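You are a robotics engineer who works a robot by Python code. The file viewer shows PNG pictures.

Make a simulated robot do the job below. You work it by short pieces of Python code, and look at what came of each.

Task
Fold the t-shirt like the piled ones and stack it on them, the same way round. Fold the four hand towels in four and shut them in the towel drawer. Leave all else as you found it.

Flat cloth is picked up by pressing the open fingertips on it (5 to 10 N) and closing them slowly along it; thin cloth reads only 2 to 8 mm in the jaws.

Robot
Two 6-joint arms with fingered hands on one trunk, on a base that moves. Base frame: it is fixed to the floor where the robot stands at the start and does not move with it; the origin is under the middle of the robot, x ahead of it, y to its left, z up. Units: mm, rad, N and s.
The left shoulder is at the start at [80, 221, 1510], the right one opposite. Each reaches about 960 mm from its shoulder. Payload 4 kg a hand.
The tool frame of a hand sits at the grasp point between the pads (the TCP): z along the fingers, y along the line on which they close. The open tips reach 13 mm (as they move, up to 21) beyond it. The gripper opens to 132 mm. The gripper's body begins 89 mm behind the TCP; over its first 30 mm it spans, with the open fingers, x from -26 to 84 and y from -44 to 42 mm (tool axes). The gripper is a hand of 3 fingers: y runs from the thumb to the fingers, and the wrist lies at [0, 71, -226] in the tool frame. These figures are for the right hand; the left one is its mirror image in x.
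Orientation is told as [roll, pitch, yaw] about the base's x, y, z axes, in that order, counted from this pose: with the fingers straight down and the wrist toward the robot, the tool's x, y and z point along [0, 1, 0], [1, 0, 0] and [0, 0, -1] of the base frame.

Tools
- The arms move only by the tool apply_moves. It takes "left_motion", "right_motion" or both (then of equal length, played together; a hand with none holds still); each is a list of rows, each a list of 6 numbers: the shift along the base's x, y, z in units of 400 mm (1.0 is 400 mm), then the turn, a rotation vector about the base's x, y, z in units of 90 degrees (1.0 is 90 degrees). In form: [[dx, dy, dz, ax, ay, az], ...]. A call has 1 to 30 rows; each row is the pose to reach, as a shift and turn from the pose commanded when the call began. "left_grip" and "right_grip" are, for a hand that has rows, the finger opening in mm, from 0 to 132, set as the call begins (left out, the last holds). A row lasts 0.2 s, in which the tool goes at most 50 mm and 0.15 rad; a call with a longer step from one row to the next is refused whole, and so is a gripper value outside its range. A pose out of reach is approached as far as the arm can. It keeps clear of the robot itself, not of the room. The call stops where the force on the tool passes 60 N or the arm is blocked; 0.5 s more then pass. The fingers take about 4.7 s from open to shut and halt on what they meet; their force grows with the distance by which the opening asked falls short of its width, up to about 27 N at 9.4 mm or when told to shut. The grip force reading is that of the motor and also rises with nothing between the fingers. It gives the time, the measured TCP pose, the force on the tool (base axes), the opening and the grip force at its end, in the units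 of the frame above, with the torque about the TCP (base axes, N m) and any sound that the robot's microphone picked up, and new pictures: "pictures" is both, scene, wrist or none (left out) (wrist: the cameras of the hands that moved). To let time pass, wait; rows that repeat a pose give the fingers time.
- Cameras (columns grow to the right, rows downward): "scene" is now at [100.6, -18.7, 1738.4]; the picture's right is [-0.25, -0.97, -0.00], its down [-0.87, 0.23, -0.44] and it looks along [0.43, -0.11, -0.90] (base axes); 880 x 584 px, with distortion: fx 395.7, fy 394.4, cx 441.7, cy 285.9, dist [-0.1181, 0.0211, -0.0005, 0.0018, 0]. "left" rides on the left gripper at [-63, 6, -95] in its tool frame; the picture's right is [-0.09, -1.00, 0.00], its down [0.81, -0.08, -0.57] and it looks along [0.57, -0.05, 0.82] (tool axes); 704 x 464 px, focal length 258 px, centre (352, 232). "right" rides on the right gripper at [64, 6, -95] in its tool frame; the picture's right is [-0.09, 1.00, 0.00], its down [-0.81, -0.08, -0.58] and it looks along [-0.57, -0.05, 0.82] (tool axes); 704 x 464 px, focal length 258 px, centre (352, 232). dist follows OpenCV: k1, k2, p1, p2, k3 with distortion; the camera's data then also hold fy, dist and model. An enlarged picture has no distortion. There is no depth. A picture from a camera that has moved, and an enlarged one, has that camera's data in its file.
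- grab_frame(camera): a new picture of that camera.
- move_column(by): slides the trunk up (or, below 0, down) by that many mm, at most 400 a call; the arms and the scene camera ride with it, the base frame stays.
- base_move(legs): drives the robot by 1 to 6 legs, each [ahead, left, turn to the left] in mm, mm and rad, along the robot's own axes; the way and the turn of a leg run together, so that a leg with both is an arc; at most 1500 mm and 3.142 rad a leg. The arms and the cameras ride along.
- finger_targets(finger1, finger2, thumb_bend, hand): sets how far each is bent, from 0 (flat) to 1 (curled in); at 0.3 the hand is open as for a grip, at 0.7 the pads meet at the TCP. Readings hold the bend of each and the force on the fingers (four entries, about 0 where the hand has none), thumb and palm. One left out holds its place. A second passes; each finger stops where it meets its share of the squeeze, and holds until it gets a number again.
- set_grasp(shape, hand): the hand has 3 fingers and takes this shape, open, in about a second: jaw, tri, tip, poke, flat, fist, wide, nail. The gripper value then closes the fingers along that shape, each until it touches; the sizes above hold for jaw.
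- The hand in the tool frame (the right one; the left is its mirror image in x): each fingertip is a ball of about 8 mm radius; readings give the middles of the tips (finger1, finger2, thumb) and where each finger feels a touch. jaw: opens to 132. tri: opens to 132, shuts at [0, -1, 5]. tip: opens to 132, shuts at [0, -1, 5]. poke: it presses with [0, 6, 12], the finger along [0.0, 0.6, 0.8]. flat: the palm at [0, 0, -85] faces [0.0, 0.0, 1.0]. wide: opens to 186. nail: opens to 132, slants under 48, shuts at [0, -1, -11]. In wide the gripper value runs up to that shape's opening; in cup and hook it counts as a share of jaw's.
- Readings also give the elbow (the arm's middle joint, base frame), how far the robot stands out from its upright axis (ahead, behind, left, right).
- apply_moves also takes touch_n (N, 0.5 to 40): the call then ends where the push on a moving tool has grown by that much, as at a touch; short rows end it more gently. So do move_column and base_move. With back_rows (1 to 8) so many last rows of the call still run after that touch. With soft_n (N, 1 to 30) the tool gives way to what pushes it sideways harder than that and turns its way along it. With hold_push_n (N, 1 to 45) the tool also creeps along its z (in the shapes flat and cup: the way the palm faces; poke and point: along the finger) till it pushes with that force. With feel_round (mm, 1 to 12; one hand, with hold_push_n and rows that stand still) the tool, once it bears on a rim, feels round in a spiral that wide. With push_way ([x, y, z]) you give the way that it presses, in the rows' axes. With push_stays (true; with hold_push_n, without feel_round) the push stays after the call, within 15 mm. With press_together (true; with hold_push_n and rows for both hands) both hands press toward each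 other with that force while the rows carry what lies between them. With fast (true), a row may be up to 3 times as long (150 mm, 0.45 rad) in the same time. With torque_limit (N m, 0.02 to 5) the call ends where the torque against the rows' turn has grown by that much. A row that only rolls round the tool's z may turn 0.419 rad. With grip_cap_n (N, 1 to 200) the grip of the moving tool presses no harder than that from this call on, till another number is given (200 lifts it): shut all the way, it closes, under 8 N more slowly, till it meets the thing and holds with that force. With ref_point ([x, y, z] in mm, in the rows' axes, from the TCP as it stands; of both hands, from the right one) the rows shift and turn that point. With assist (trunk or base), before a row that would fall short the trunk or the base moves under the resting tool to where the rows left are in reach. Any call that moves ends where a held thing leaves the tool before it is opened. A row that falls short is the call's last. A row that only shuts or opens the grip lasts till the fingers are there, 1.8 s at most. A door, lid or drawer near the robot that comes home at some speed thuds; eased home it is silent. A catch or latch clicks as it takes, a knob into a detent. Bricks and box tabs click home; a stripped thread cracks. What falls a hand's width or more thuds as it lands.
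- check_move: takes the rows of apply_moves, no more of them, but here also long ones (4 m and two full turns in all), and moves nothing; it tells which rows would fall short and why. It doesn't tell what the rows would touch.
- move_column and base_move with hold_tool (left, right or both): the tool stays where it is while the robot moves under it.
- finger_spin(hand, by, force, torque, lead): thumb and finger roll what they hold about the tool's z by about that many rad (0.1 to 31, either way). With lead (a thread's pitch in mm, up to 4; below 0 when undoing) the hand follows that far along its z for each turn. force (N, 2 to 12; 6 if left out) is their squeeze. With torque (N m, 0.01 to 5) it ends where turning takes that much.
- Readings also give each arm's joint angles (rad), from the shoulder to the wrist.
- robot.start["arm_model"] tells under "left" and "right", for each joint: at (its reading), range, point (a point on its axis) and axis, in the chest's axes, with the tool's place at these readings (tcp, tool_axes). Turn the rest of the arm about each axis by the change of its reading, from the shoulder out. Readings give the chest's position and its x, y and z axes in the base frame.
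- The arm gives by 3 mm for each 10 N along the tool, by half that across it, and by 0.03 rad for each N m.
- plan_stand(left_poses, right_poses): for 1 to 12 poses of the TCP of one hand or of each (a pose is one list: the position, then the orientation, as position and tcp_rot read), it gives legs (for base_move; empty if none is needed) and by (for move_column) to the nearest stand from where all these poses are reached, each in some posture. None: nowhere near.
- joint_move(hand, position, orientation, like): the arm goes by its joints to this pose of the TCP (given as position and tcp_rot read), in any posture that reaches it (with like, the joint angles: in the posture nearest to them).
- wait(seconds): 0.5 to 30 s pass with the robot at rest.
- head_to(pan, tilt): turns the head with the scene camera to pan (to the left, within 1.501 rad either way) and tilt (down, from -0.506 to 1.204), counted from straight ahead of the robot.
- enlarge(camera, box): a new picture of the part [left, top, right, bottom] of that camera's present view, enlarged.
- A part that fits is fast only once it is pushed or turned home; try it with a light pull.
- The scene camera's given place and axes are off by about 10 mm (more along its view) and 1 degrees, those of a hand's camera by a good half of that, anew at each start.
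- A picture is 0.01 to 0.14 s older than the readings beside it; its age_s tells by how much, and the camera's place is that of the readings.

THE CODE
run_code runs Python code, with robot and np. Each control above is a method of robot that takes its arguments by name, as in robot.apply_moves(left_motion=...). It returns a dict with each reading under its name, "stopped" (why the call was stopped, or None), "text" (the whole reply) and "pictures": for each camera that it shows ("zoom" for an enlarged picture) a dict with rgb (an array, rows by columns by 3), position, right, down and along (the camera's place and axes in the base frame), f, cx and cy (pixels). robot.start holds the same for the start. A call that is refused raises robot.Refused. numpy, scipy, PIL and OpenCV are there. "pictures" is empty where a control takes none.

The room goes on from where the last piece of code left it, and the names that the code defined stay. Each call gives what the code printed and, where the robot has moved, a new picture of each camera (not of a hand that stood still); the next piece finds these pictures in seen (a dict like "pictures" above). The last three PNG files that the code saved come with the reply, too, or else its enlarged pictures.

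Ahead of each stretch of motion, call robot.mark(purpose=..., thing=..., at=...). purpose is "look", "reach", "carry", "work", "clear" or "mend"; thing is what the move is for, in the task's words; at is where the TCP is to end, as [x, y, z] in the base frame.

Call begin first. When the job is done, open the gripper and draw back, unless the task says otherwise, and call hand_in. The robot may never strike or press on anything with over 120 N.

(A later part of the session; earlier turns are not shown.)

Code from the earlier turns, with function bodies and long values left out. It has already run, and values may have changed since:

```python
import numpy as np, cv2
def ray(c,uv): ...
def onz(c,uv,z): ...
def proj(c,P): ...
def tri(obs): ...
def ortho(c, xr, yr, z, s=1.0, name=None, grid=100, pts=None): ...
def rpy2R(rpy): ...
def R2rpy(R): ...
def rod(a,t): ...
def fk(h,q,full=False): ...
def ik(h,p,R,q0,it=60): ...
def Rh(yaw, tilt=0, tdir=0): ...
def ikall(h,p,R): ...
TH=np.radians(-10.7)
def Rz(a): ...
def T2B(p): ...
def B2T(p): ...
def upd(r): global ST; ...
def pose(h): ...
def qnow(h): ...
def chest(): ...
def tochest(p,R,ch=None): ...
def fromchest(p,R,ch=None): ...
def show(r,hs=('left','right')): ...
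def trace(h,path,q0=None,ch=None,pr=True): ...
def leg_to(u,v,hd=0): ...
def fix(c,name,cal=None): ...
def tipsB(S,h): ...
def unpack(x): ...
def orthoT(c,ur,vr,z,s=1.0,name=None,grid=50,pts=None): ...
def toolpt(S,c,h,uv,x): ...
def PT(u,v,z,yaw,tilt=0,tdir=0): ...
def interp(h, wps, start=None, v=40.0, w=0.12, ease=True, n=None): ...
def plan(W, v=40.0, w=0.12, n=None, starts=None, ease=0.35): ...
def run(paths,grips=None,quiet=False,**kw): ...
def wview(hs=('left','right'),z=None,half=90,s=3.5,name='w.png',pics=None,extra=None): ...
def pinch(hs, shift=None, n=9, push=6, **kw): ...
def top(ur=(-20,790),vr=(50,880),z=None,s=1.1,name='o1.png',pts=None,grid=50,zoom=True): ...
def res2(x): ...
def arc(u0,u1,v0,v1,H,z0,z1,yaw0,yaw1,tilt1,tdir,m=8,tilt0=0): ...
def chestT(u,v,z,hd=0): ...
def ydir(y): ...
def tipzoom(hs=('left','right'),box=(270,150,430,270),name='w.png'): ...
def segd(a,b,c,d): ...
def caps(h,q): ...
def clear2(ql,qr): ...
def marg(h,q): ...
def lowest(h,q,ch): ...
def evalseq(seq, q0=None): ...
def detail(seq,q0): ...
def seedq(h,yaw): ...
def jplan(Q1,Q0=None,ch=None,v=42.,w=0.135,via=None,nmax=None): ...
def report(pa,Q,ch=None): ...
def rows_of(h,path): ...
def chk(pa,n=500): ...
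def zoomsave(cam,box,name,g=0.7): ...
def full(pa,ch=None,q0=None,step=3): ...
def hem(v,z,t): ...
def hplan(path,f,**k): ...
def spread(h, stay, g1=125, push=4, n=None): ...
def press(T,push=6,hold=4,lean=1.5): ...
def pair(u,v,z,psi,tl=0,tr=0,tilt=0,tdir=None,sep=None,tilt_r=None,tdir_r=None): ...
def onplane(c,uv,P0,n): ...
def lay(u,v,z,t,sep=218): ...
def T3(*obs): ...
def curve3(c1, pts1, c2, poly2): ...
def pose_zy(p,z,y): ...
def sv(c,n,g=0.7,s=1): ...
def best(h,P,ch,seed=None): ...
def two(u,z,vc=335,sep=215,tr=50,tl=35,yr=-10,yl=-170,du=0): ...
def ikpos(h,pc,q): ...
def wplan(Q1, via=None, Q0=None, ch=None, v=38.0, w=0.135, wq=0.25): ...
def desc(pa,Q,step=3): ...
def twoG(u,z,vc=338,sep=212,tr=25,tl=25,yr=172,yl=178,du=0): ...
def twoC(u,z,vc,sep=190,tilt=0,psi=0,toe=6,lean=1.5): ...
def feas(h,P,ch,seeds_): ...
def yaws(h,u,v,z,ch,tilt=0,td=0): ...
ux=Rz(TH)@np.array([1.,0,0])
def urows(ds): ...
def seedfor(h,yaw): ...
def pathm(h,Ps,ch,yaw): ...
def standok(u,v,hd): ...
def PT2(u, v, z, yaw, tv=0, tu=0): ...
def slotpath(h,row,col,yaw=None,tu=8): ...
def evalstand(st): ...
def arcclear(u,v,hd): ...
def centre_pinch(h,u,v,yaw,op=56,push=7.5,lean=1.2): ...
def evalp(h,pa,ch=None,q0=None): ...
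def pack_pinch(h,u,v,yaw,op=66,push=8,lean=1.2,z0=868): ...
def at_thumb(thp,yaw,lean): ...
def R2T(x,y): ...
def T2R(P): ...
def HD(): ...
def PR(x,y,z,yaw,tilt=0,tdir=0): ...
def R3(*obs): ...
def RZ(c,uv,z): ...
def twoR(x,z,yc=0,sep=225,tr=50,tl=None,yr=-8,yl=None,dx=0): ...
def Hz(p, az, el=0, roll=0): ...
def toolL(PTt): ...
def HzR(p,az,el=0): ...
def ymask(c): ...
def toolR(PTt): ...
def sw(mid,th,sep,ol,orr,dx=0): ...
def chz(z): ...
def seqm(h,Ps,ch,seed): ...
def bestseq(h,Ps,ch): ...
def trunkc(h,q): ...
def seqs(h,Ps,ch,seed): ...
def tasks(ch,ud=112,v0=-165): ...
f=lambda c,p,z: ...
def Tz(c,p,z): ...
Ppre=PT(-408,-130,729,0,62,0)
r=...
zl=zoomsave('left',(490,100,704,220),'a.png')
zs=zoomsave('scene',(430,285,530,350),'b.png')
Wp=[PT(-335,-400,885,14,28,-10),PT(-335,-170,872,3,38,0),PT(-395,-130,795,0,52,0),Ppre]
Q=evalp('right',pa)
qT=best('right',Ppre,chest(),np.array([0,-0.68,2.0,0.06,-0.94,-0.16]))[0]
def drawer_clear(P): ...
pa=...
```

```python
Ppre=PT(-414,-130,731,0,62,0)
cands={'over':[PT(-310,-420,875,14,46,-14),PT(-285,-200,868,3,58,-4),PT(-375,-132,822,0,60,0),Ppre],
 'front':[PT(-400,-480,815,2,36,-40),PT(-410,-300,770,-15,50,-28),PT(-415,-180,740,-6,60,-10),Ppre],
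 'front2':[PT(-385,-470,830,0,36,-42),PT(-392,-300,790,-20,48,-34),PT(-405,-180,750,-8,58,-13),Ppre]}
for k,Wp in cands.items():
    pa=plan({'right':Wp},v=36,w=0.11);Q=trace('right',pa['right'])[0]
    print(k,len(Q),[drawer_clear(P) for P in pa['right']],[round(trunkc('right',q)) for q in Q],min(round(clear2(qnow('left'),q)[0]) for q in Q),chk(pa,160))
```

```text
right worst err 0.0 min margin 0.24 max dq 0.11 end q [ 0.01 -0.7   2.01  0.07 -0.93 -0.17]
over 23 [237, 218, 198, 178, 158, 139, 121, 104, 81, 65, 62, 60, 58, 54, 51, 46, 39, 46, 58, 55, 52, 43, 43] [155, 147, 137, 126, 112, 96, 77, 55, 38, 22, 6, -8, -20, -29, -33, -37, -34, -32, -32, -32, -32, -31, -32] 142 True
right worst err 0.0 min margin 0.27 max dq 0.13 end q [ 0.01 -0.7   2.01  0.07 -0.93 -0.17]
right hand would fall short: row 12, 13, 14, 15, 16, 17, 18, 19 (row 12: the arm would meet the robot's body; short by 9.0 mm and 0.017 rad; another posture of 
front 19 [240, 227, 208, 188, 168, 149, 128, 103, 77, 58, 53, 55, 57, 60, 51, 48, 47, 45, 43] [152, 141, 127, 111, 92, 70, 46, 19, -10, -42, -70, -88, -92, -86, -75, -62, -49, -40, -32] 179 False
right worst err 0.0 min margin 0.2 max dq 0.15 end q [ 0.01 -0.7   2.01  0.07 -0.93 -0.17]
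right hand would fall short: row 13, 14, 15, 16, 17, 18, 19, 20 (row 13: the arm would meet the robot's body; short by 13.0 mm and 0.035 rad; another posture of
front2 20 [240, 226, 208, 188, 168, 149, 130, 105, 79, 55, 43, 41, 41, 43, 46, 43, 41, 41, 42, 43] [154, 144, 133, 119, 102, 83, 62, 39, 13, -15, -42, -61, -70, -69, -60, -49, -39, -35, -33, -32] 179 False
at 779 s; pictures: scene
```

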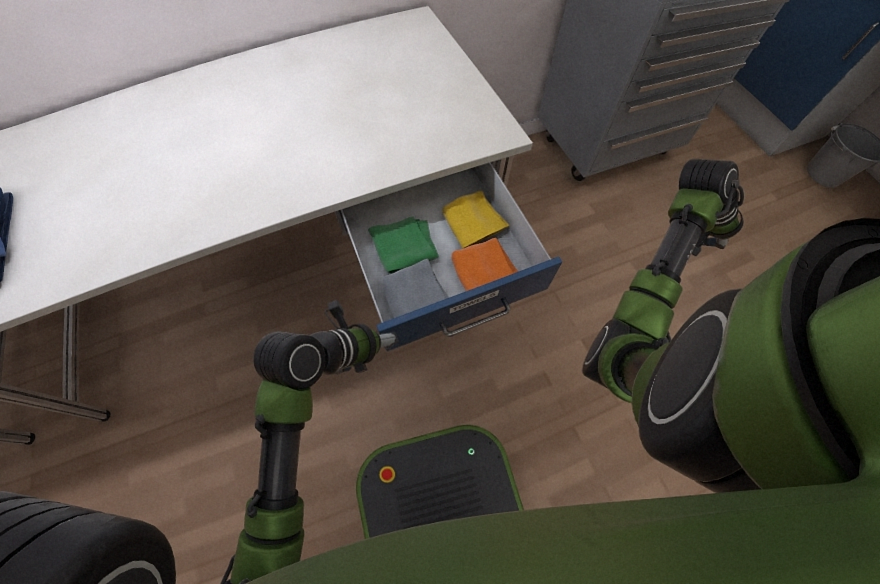

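```python
pa=plan({'right':cands['over']},v=36,w=0.11)
r=run(pa,{'right':34})
zr=zoomsave('right',(200,40,500,340),'a.png')
```

```text
t 785.3 stopped: None
right T [-414.4 -130.4  730.7] rot [ -0.4 -61.9 -10.5] F [-0.2, 0.5, 0.0] gap 34.3 gf 0.0 ff [0.0, 0.0, 0.1, 0.0, 0.0, 0.0] q [ 0.01 -0.7   2.01  0.06 -0.93 -0.16]
robot T [-737.  116.] hd -7.5 chest z 1335.1
at 785 s; pictures: scene, right, a.png
```

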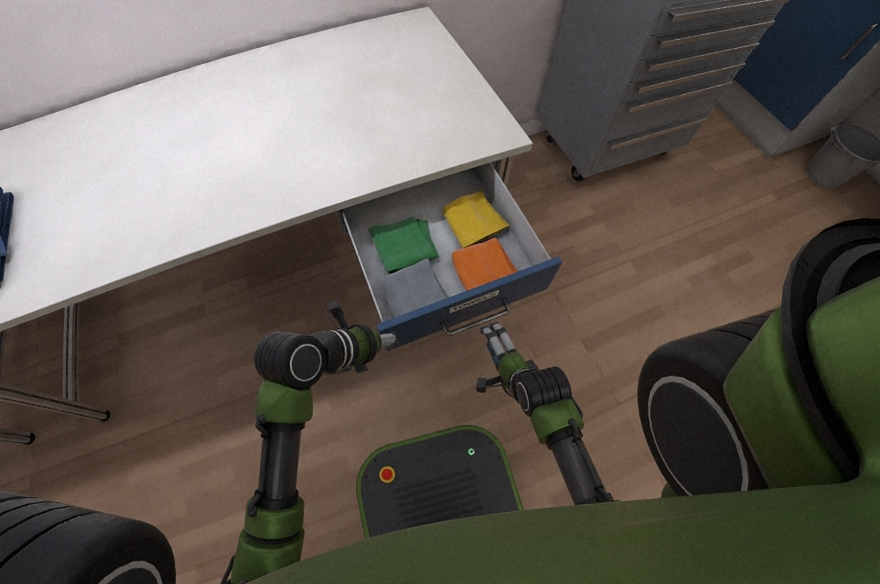

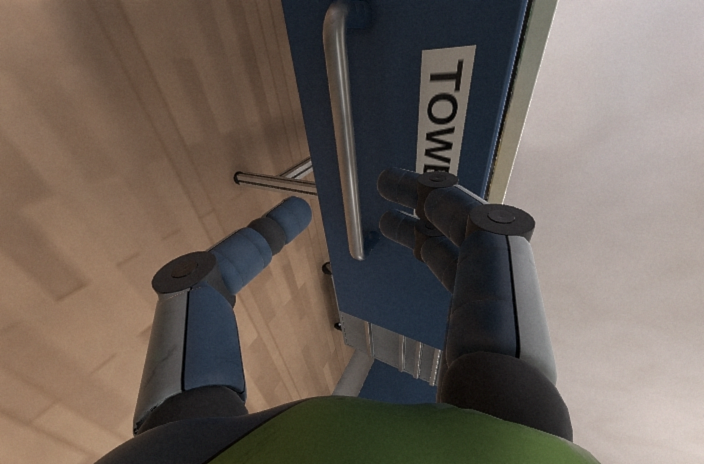

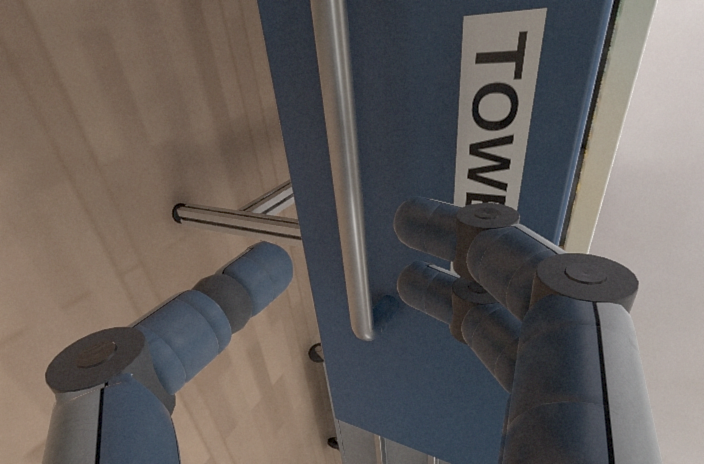

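```python
P0_=T2B([-362.5,0,0]);pts=B2T(onplane(zr,[(330,5),(348,180),(360,310)],P0_,ux));print(pts.round(1))
zb=float(pts[:,2].mean())
Pg=PT(-364,-130,zb+1,0,62,0)
pa=plan({'right':[Pg]},v=14,w=0.1);full(pa)
if abs(zb-703)<6 and chk(pa):
    r=run(pa,{'right':34},quiet=True);print(r['stopped'],r['right_ft_force'])
    r=run({'right':[Pg]*7},{'right':0})
    zr=zoomsave('right',(230,110,470,290),'b.png')
```

```text
[[-362.5  -62.3  703.1]
 [-362.5 -120.3  703.2]
 [-362.5 -187.6  702.4]]
right worst err 0.2 min margin 0.48 max dq 0.04 end q [-0.03 -0.54  1.86  0.05 -0.94 -0.13]
None [-0.1, 0.5, 0.0]
t 788.8 stopped: None
right T [-363.  -130.4  700.8] rot [ -0.2 -61.6 -10.2] F [4.8, -0.5, -5.8] gap 6.8 gf 27.1 ff [3.8, 4.6, 0.0, 0.0, 15.6, 0.0] q [-0.03 -0.55  1.86  0.05 -0.94 -0.13]
robot T [-737.  116.] hd -7.5 chest z 1334.9
at 789 s; pictures: scene, right, b.png
```

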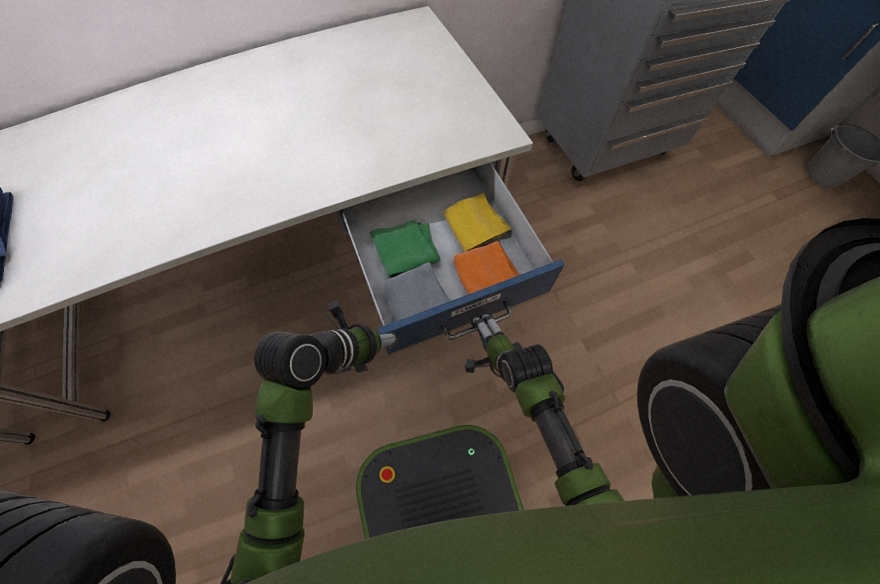

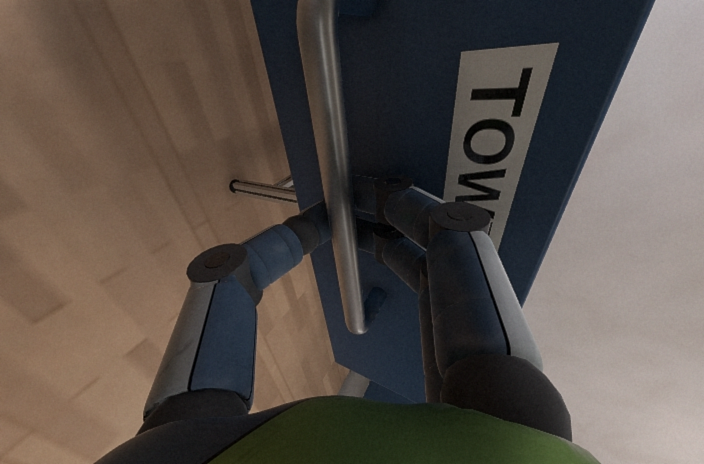

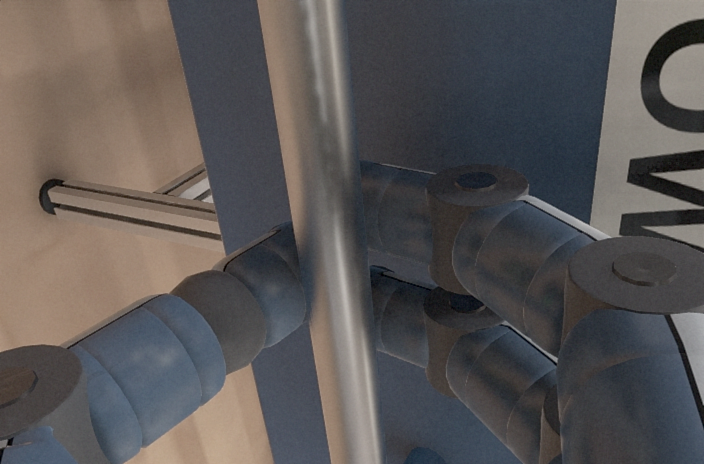

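```python
ds=np.cumsum([3,7,11,15,18,20,20,20,20,20,20,20,20,20,18,15,12,9,7,5]);print(ds[-1])
t=robot.check_move(right_motion=urows(list(ds)+[ds[-1]+25,ds[-1]+50,ds[-1]+65]))['text'];print(t[:200])
if t.startswith('every row'):
    robot.mark(purpose='work',thing='towel drawer: push shut',at=[float(x) for x in T2B([-18,-130,701])])
    r=upd(robot.apply_moves(right_motion=urows(ds),soft_n=10));show(r,['right']);print(r['text'][-300:])
    zs=zoomsave('scene',(320,130,560,290),'a.png')
```

```text
300
every row is in reach
right fingertips at the last pose, as now bent (base frame): [[575.0, -116.0, 705.0], [571.0, -140.0, 704.0], [570.0, -127.0, 699.0]]
t 790.2 stopped: stopped in row 4 (right hand): the held thing left the tool; the commanded pose is now the measured one
right T [-351.7 -130.2  700.9] rot [ -0.3 -62.3 -10.1] F [2.9, -0.9, -10.2] gap 2.5 gf 27.1 ff [0.1, 0.0, 0.0, 0.1, 24.0, 0.0] q [-0.04 -0.52  1.84  0.04 -0.93 -0.12]
robot T [-737.  116.] hd -7.5 chest z 1335.1
 out: [430.0, 290.0, 320.0, 300.0]
chest position: [-105.6, 249.2, 1335.1]
chest axes: [[0.9495, -0.3138, -0.0015], [0.3138, 0.9495, 0.0003], [0.0013, -0.0008, 1.0]]
head pan, tilt: [-0.255, 1.11]
stopped in row 4 (right hand): the held thing left the tool; the commanded pose is now the measured one
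at 790 s; pictures: scene, right, a.png
```

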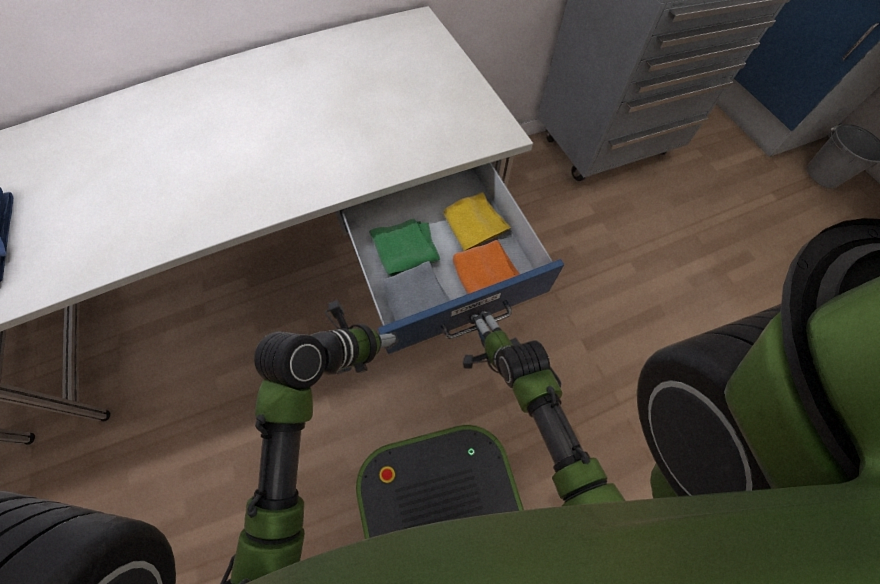

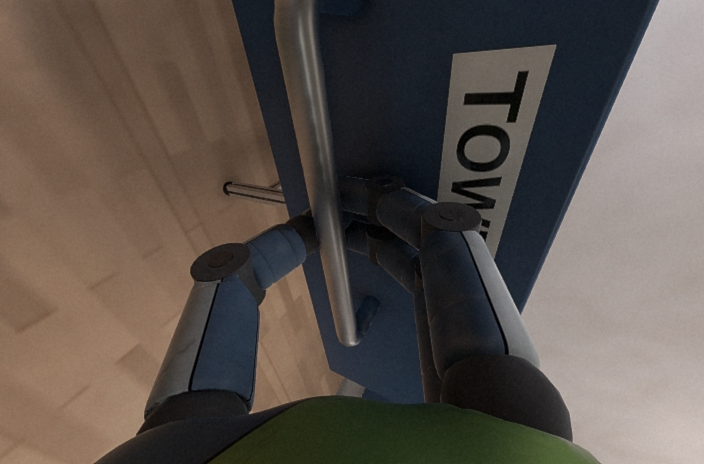

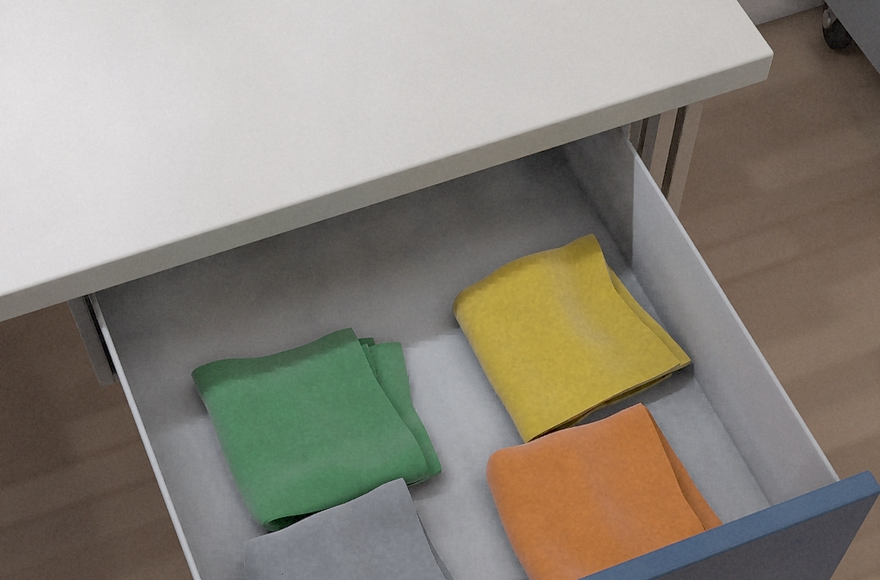

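```python
ds=np.cumsum([3,5,7,10,14,18,20,20,20,20,20,20,20,20,18,15,12,9,7,5]);dz=np.interp(np.arange(len(ds)),[0,3],[-3,-10])
rows=[list(np.r_[(ux*d+[0,0,z])/400,0,0,0]) for d,z in zip(ds,dz)]
r=upd(robot.apply_moves(right_motion=rows,soft_n=10));show(r,['right'])
zs=zoomsave('scene',(320,130,560,290),'a.png')
```

```text
t 794.7 stopped: None
right T [ -72.  -129.6  691.4] rot [ -0.3 -61.8 -10.1] F [-3.6, 0.1, -1.2] gap 0.0 gf 2.8 ff [0.0, 0.1, 0.1, 0.1, 0.0, 0.1] q [-0.1   0.24  1.09  0.02 -0.95 -0.05]
robot T [-737.  116.] hd -7.5 chest z 1335.1
at 795 s; pictures: scene, right, a.png
```

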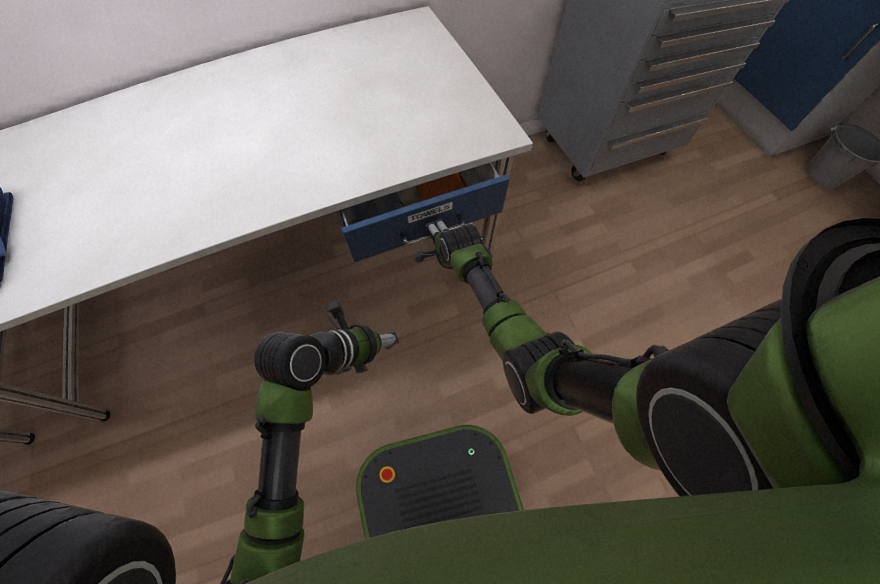

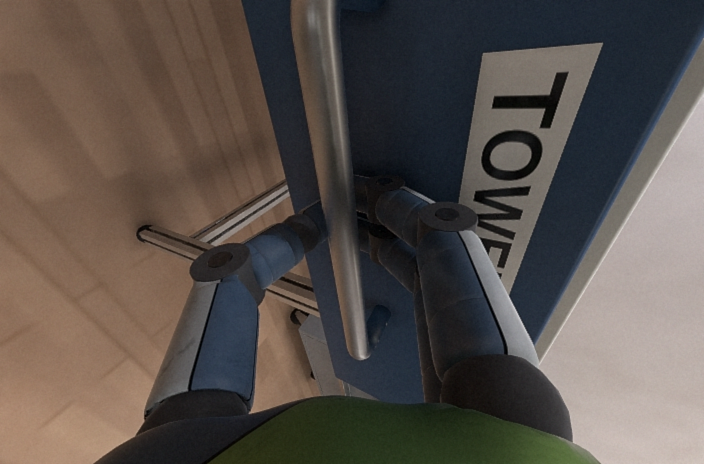

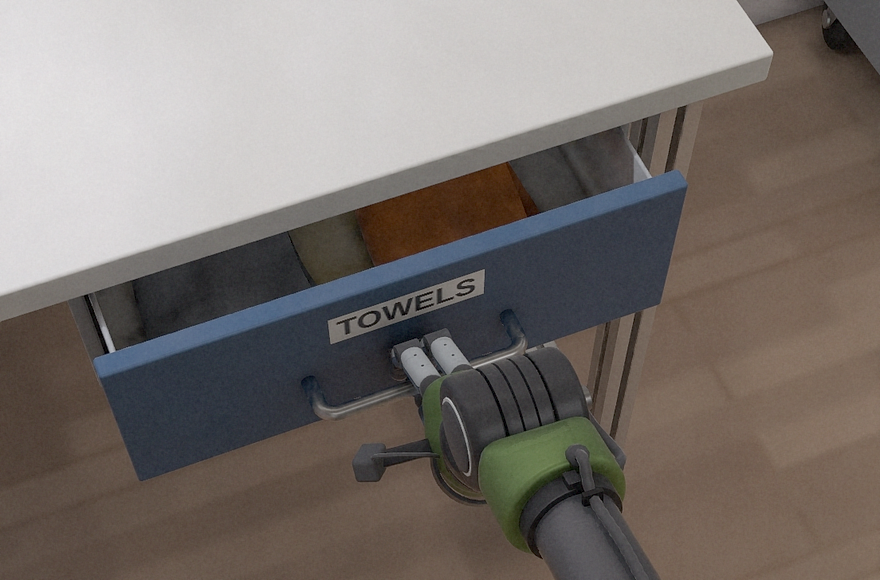

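```python
ds=np.cumsum([5]*12+[3]*9)
r=upd(robot.apply_moves(right_motion=urows(ds),touch_n=12));show(r,['right']);print([l for l in r['text'].split('\n') if 'sound' in l.lower() or 'heard' in l.lower() or 'click' in l.lower()])
zs=zoomsave('scene',(320,130,560,290),'a.png')
```

```text
t 799.5 stopped: stopped in row 21 (right hand): the force on the tool changed by as much as was asked; the commanded pose now lies on the row's line, as far along as the tool got
right T [   4.5 -129.3  690.1] rot [ -0.3 -61.7 -10.1] F [-6.7, 0.1, -0.6] gap 0.0 gf 2.9 ff [4.8, 5.4, 0.0, 0.1, 0.1, 0.0] q [-0.1   0.56  0.59  0.02 -0.76 -0.04]
robot T [-737.  116.] hd -7.5 chest z 1335.0
['heard: thud']
at 799 s; pictures: scene, right, a.png
```

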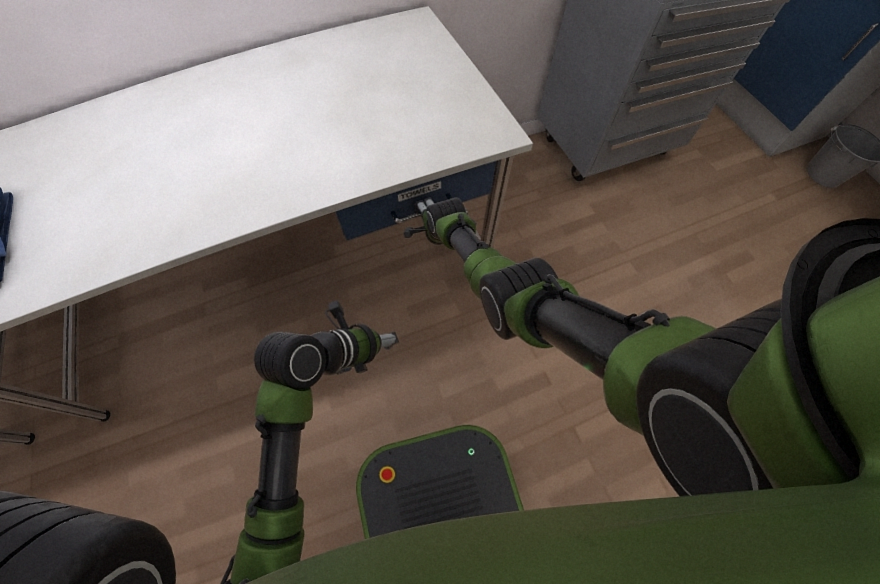

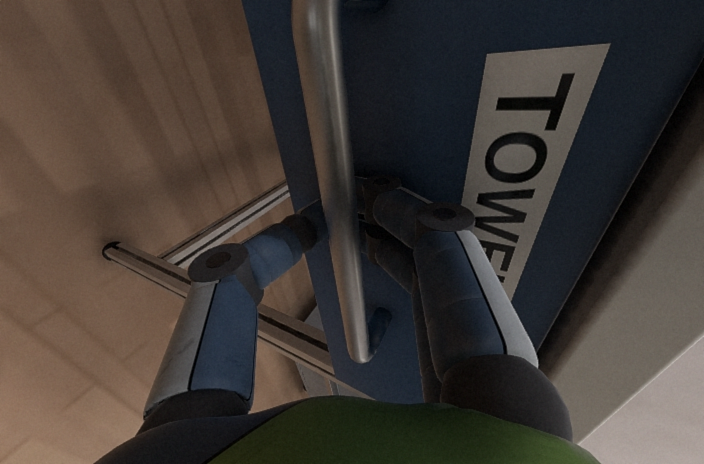

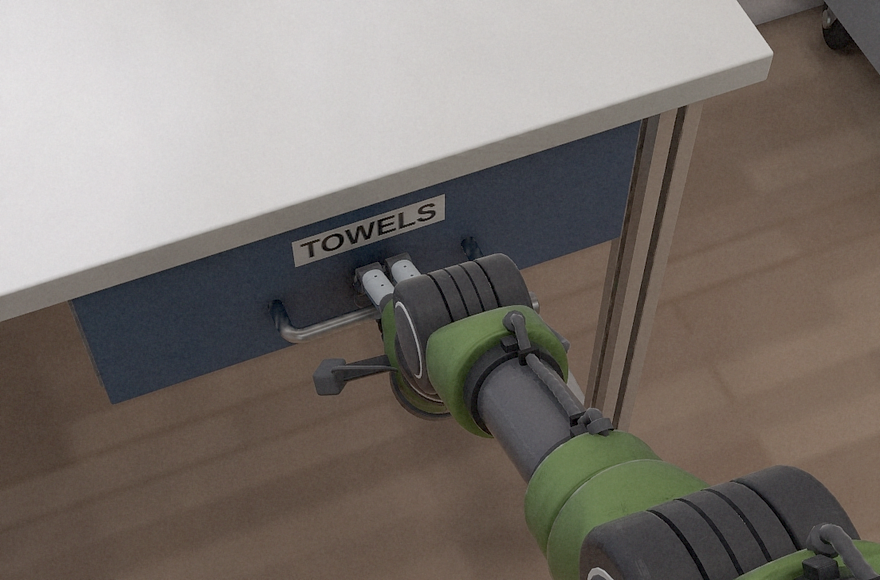

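```python
pp,RR=pose('right');zz=RR[:,2]
path=[(pp-zz*d,RR) for d in (4,8,11,13,14,15,17)]
pb=plan({'right':[(pp-zz*75,RR),PT(-200,-150,790,0,58,0)]},v=28,starts={'right':path[-1]})
pa={'right':path+pb['right']};Q=evalp('right',pa)
if chk(pa):
    robot.mark(purpose='clear',thing='towel drawer',at=[float(x) for x in pa['right'][-1][0]])
    r=run(pa,{'right':46})
    zs=zoomsave('scene',(320,130,560,290),'a.png')
```

```text
right worst err 0.1 min margin 0.57 max dq 0.14 end q [-0.02 -0.12  1.83  0.03 -1.4  -0.11]
marg [0.26, 0.34, 0.38, 0.41, 0.69, 0.89, 0.77, 0.67, 0.61]
arm [159. 158. 158. 158. 158. 168. 179. 186. 175.] trunk [1. 1. 1. 1. 1. 1. 1. 1. 1.] low [744, 748, 749, 750, 767, 790, 814, 835, 851]
t 804.0 stopped: None
right T [-200.2 -150.4  791.7] rot [ -0.2 -58.4 -10.3] F [-0.3, 0.4, -0.3] gap 45.6 gf 0.1 ff [0.0, 0.0, 0.1, 0.0, 0.0, 0.0] q [-0.02 -0.13  1.85  0.03 -1.4  -0.11]
robot T [-737.  116.] hd -7.5 chest z 1335.1
at 804 s; pictures: scene, right, a.png
```

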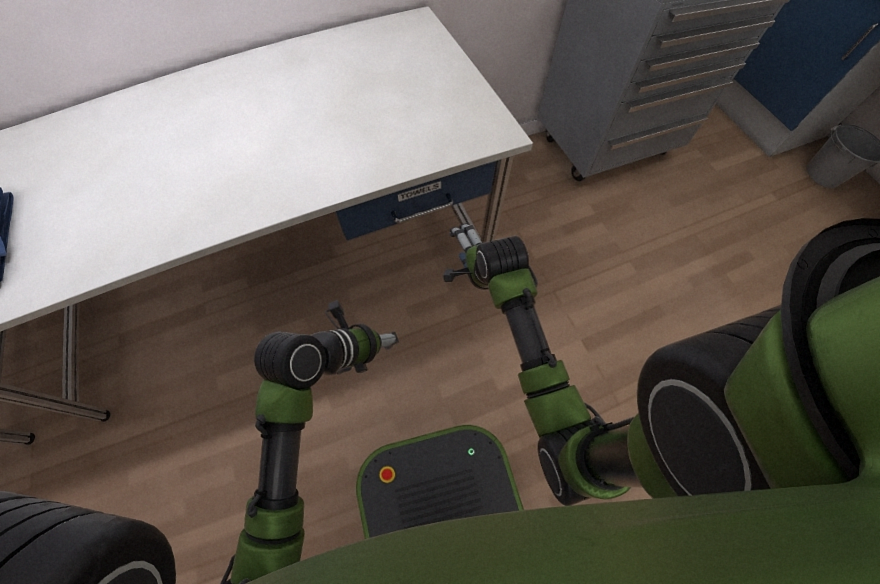

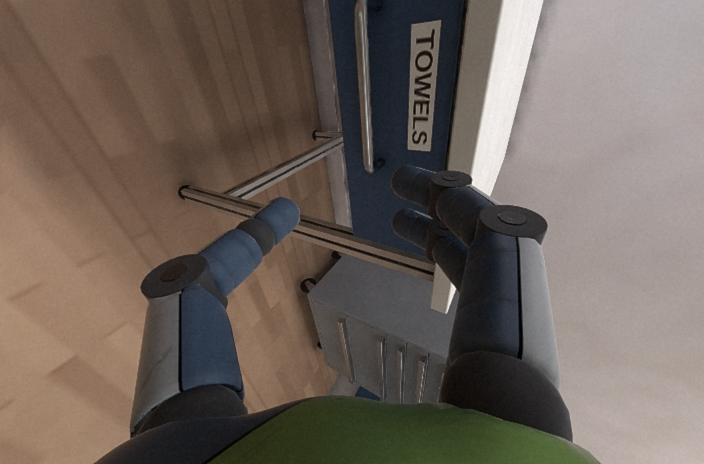

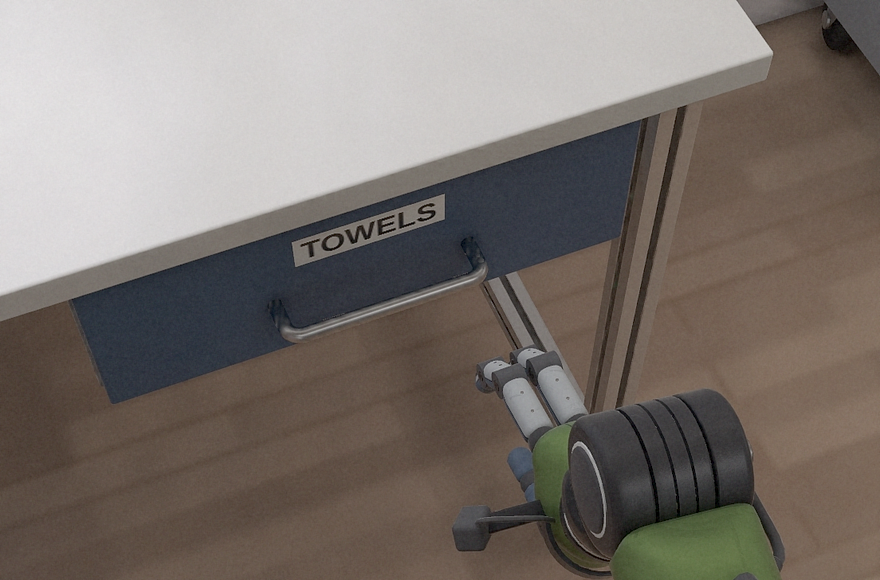

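```python
cr=fix(seen['right'],'right')
print('bar',[B2T(onz(zs,np.array(p,float),703))[0].round().tolist() for p in [(305,335),(470,278)]],'tri',T3((zs,(293,333)),(cr,(359,10)))[0],T3((zs,(480,272)),(cr,(369,166)))[0])
robot.mark(purpose='look',thing='pile of t-shirts',at=[float(x) for x in pose('right')[0]])
r=upd(robot.head_to(pan=0.62,tilt=0.72))
cs=fix(r['pictures']['scene'],'scene')
uv=proj(cs,T2B([[u,v,z] for u in (20,500) for v in (850,1290) for z in (818,910)]));print(uv.min(0),uv.max(0))
box=(int(uv[:,0].min()),int(uv[:,1].min()),int(uv[:,0].max()),int(uv[:,1].max()))
zs=zoomsave('scene',box,'a.png',g=0.6)
orthoT(zs,(0,520),(840,1300),895,1.5,'o1.png',50,None)
```

```text
bar [[-22.0, -63.0, 703.0], [-20.0, -199.0, 703.0]] tri [-11.5 -55.9 695.9] [ -12.9 -207.6  698.3]
[229.067 169.673] [415.615 287.639]
at 806 s; pictures: scene, a.png, o1.png
```

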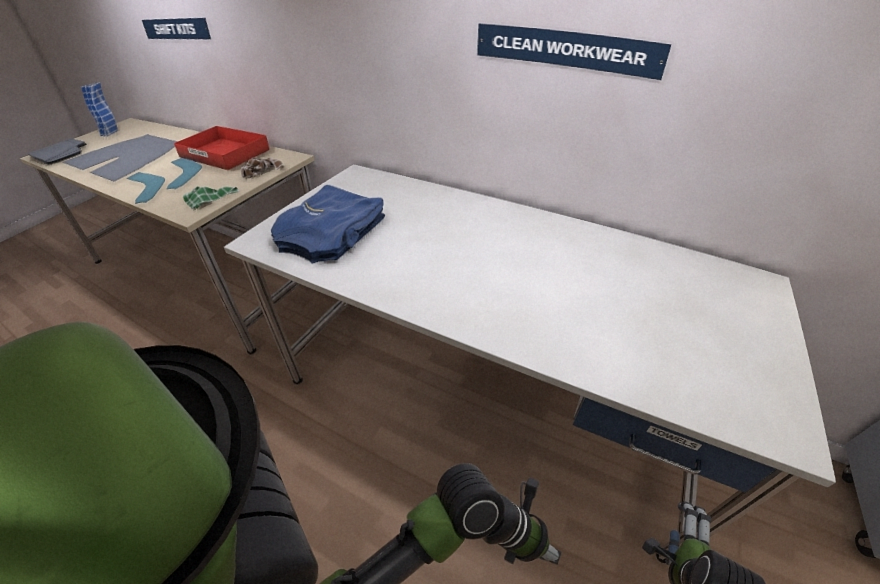

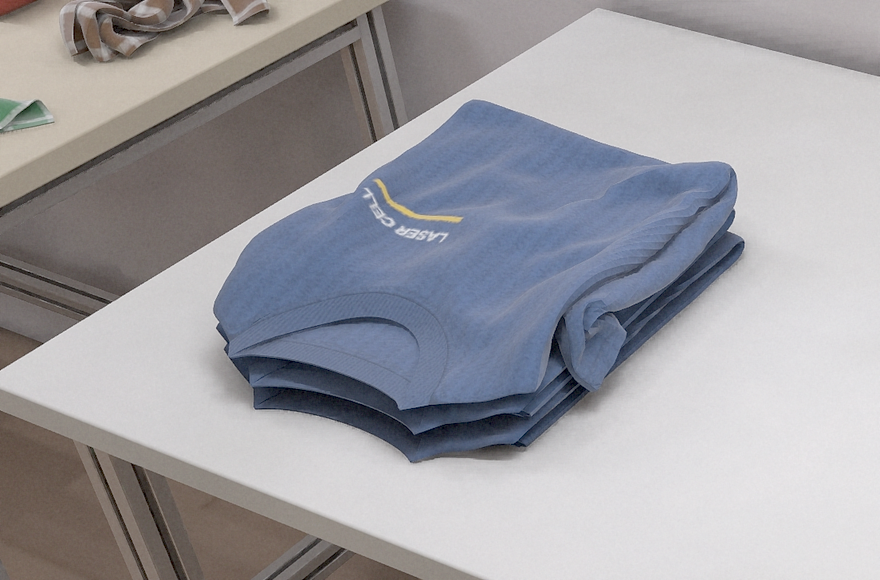

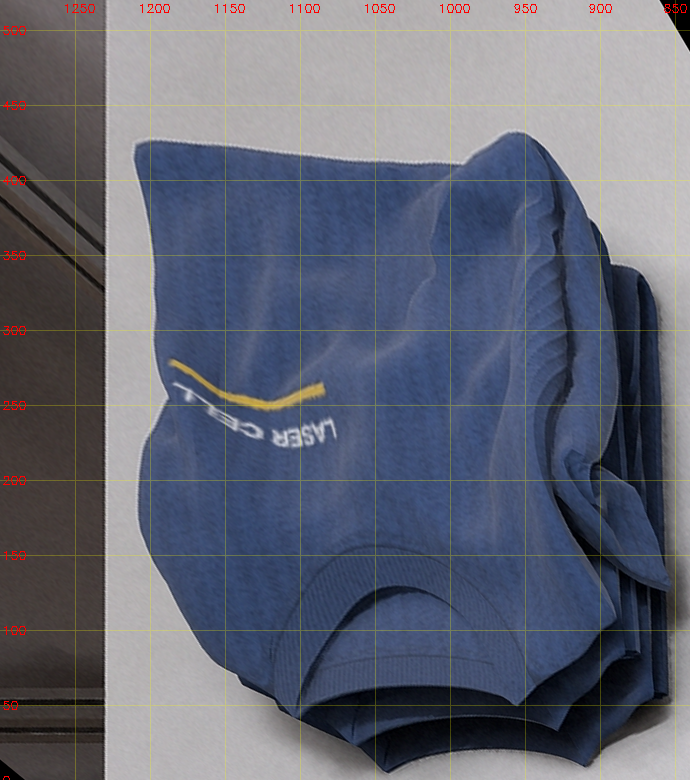

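```python
z3=zoomsave('scene',(325,205,390,265),'a.png',g=0.55)
f=lambda c,p,z:B2T(onz(c,np.array(p,float),z))[0].round().tolist()
print('pile base near/far right',f(zs,(525,447),820),f(zs,(743,250),820))
for p in [(592,390),(627,333),(585,300)]:
    print(p,[B2T(onplane(zs,[p],T2B([0,v,0]),Rz(TH)@np.array([0,1.,0])))[0].round().tolist() for v in (890,910,930)])
```

```text
pile base near/far right [127.0, 929.0, 820.0] [426.0, 941.0, 820.0]
(592, 390) [[164.0, 890.0, 860.0], [185.0, 910.0, 840.0], [207.0, 930.0, 820.0]]
(627, 333) [[210.0, 890.0, 881.0], [233.0, 910.0, 862.0], [255.0, 930.0, 842.0]]
(585, 300) [[173.0, 890.0, 930.0], [195.0, 910.0, 912.0], [216.0, 930.0, 894.0]]
at 806 s; pictures: a.png
```

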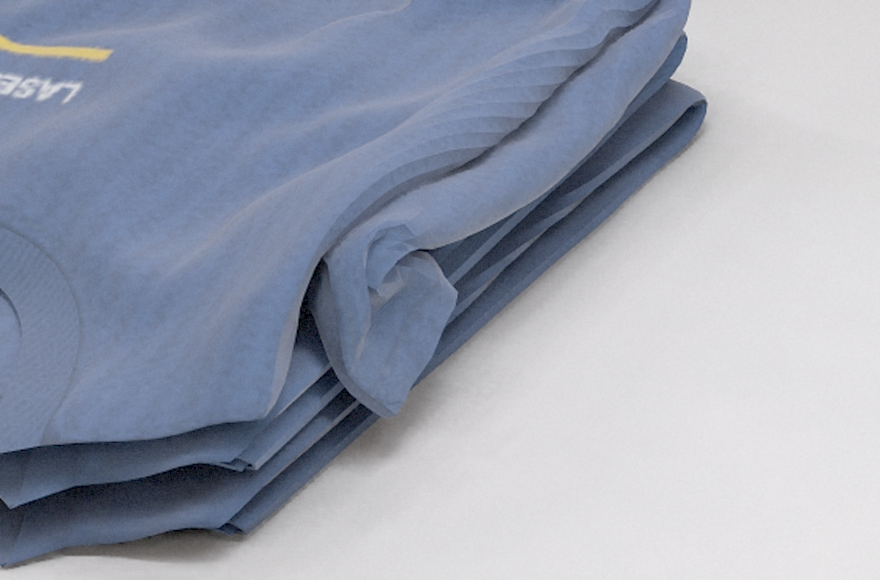

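Request:
hand_in()

```text
Handed in.
```

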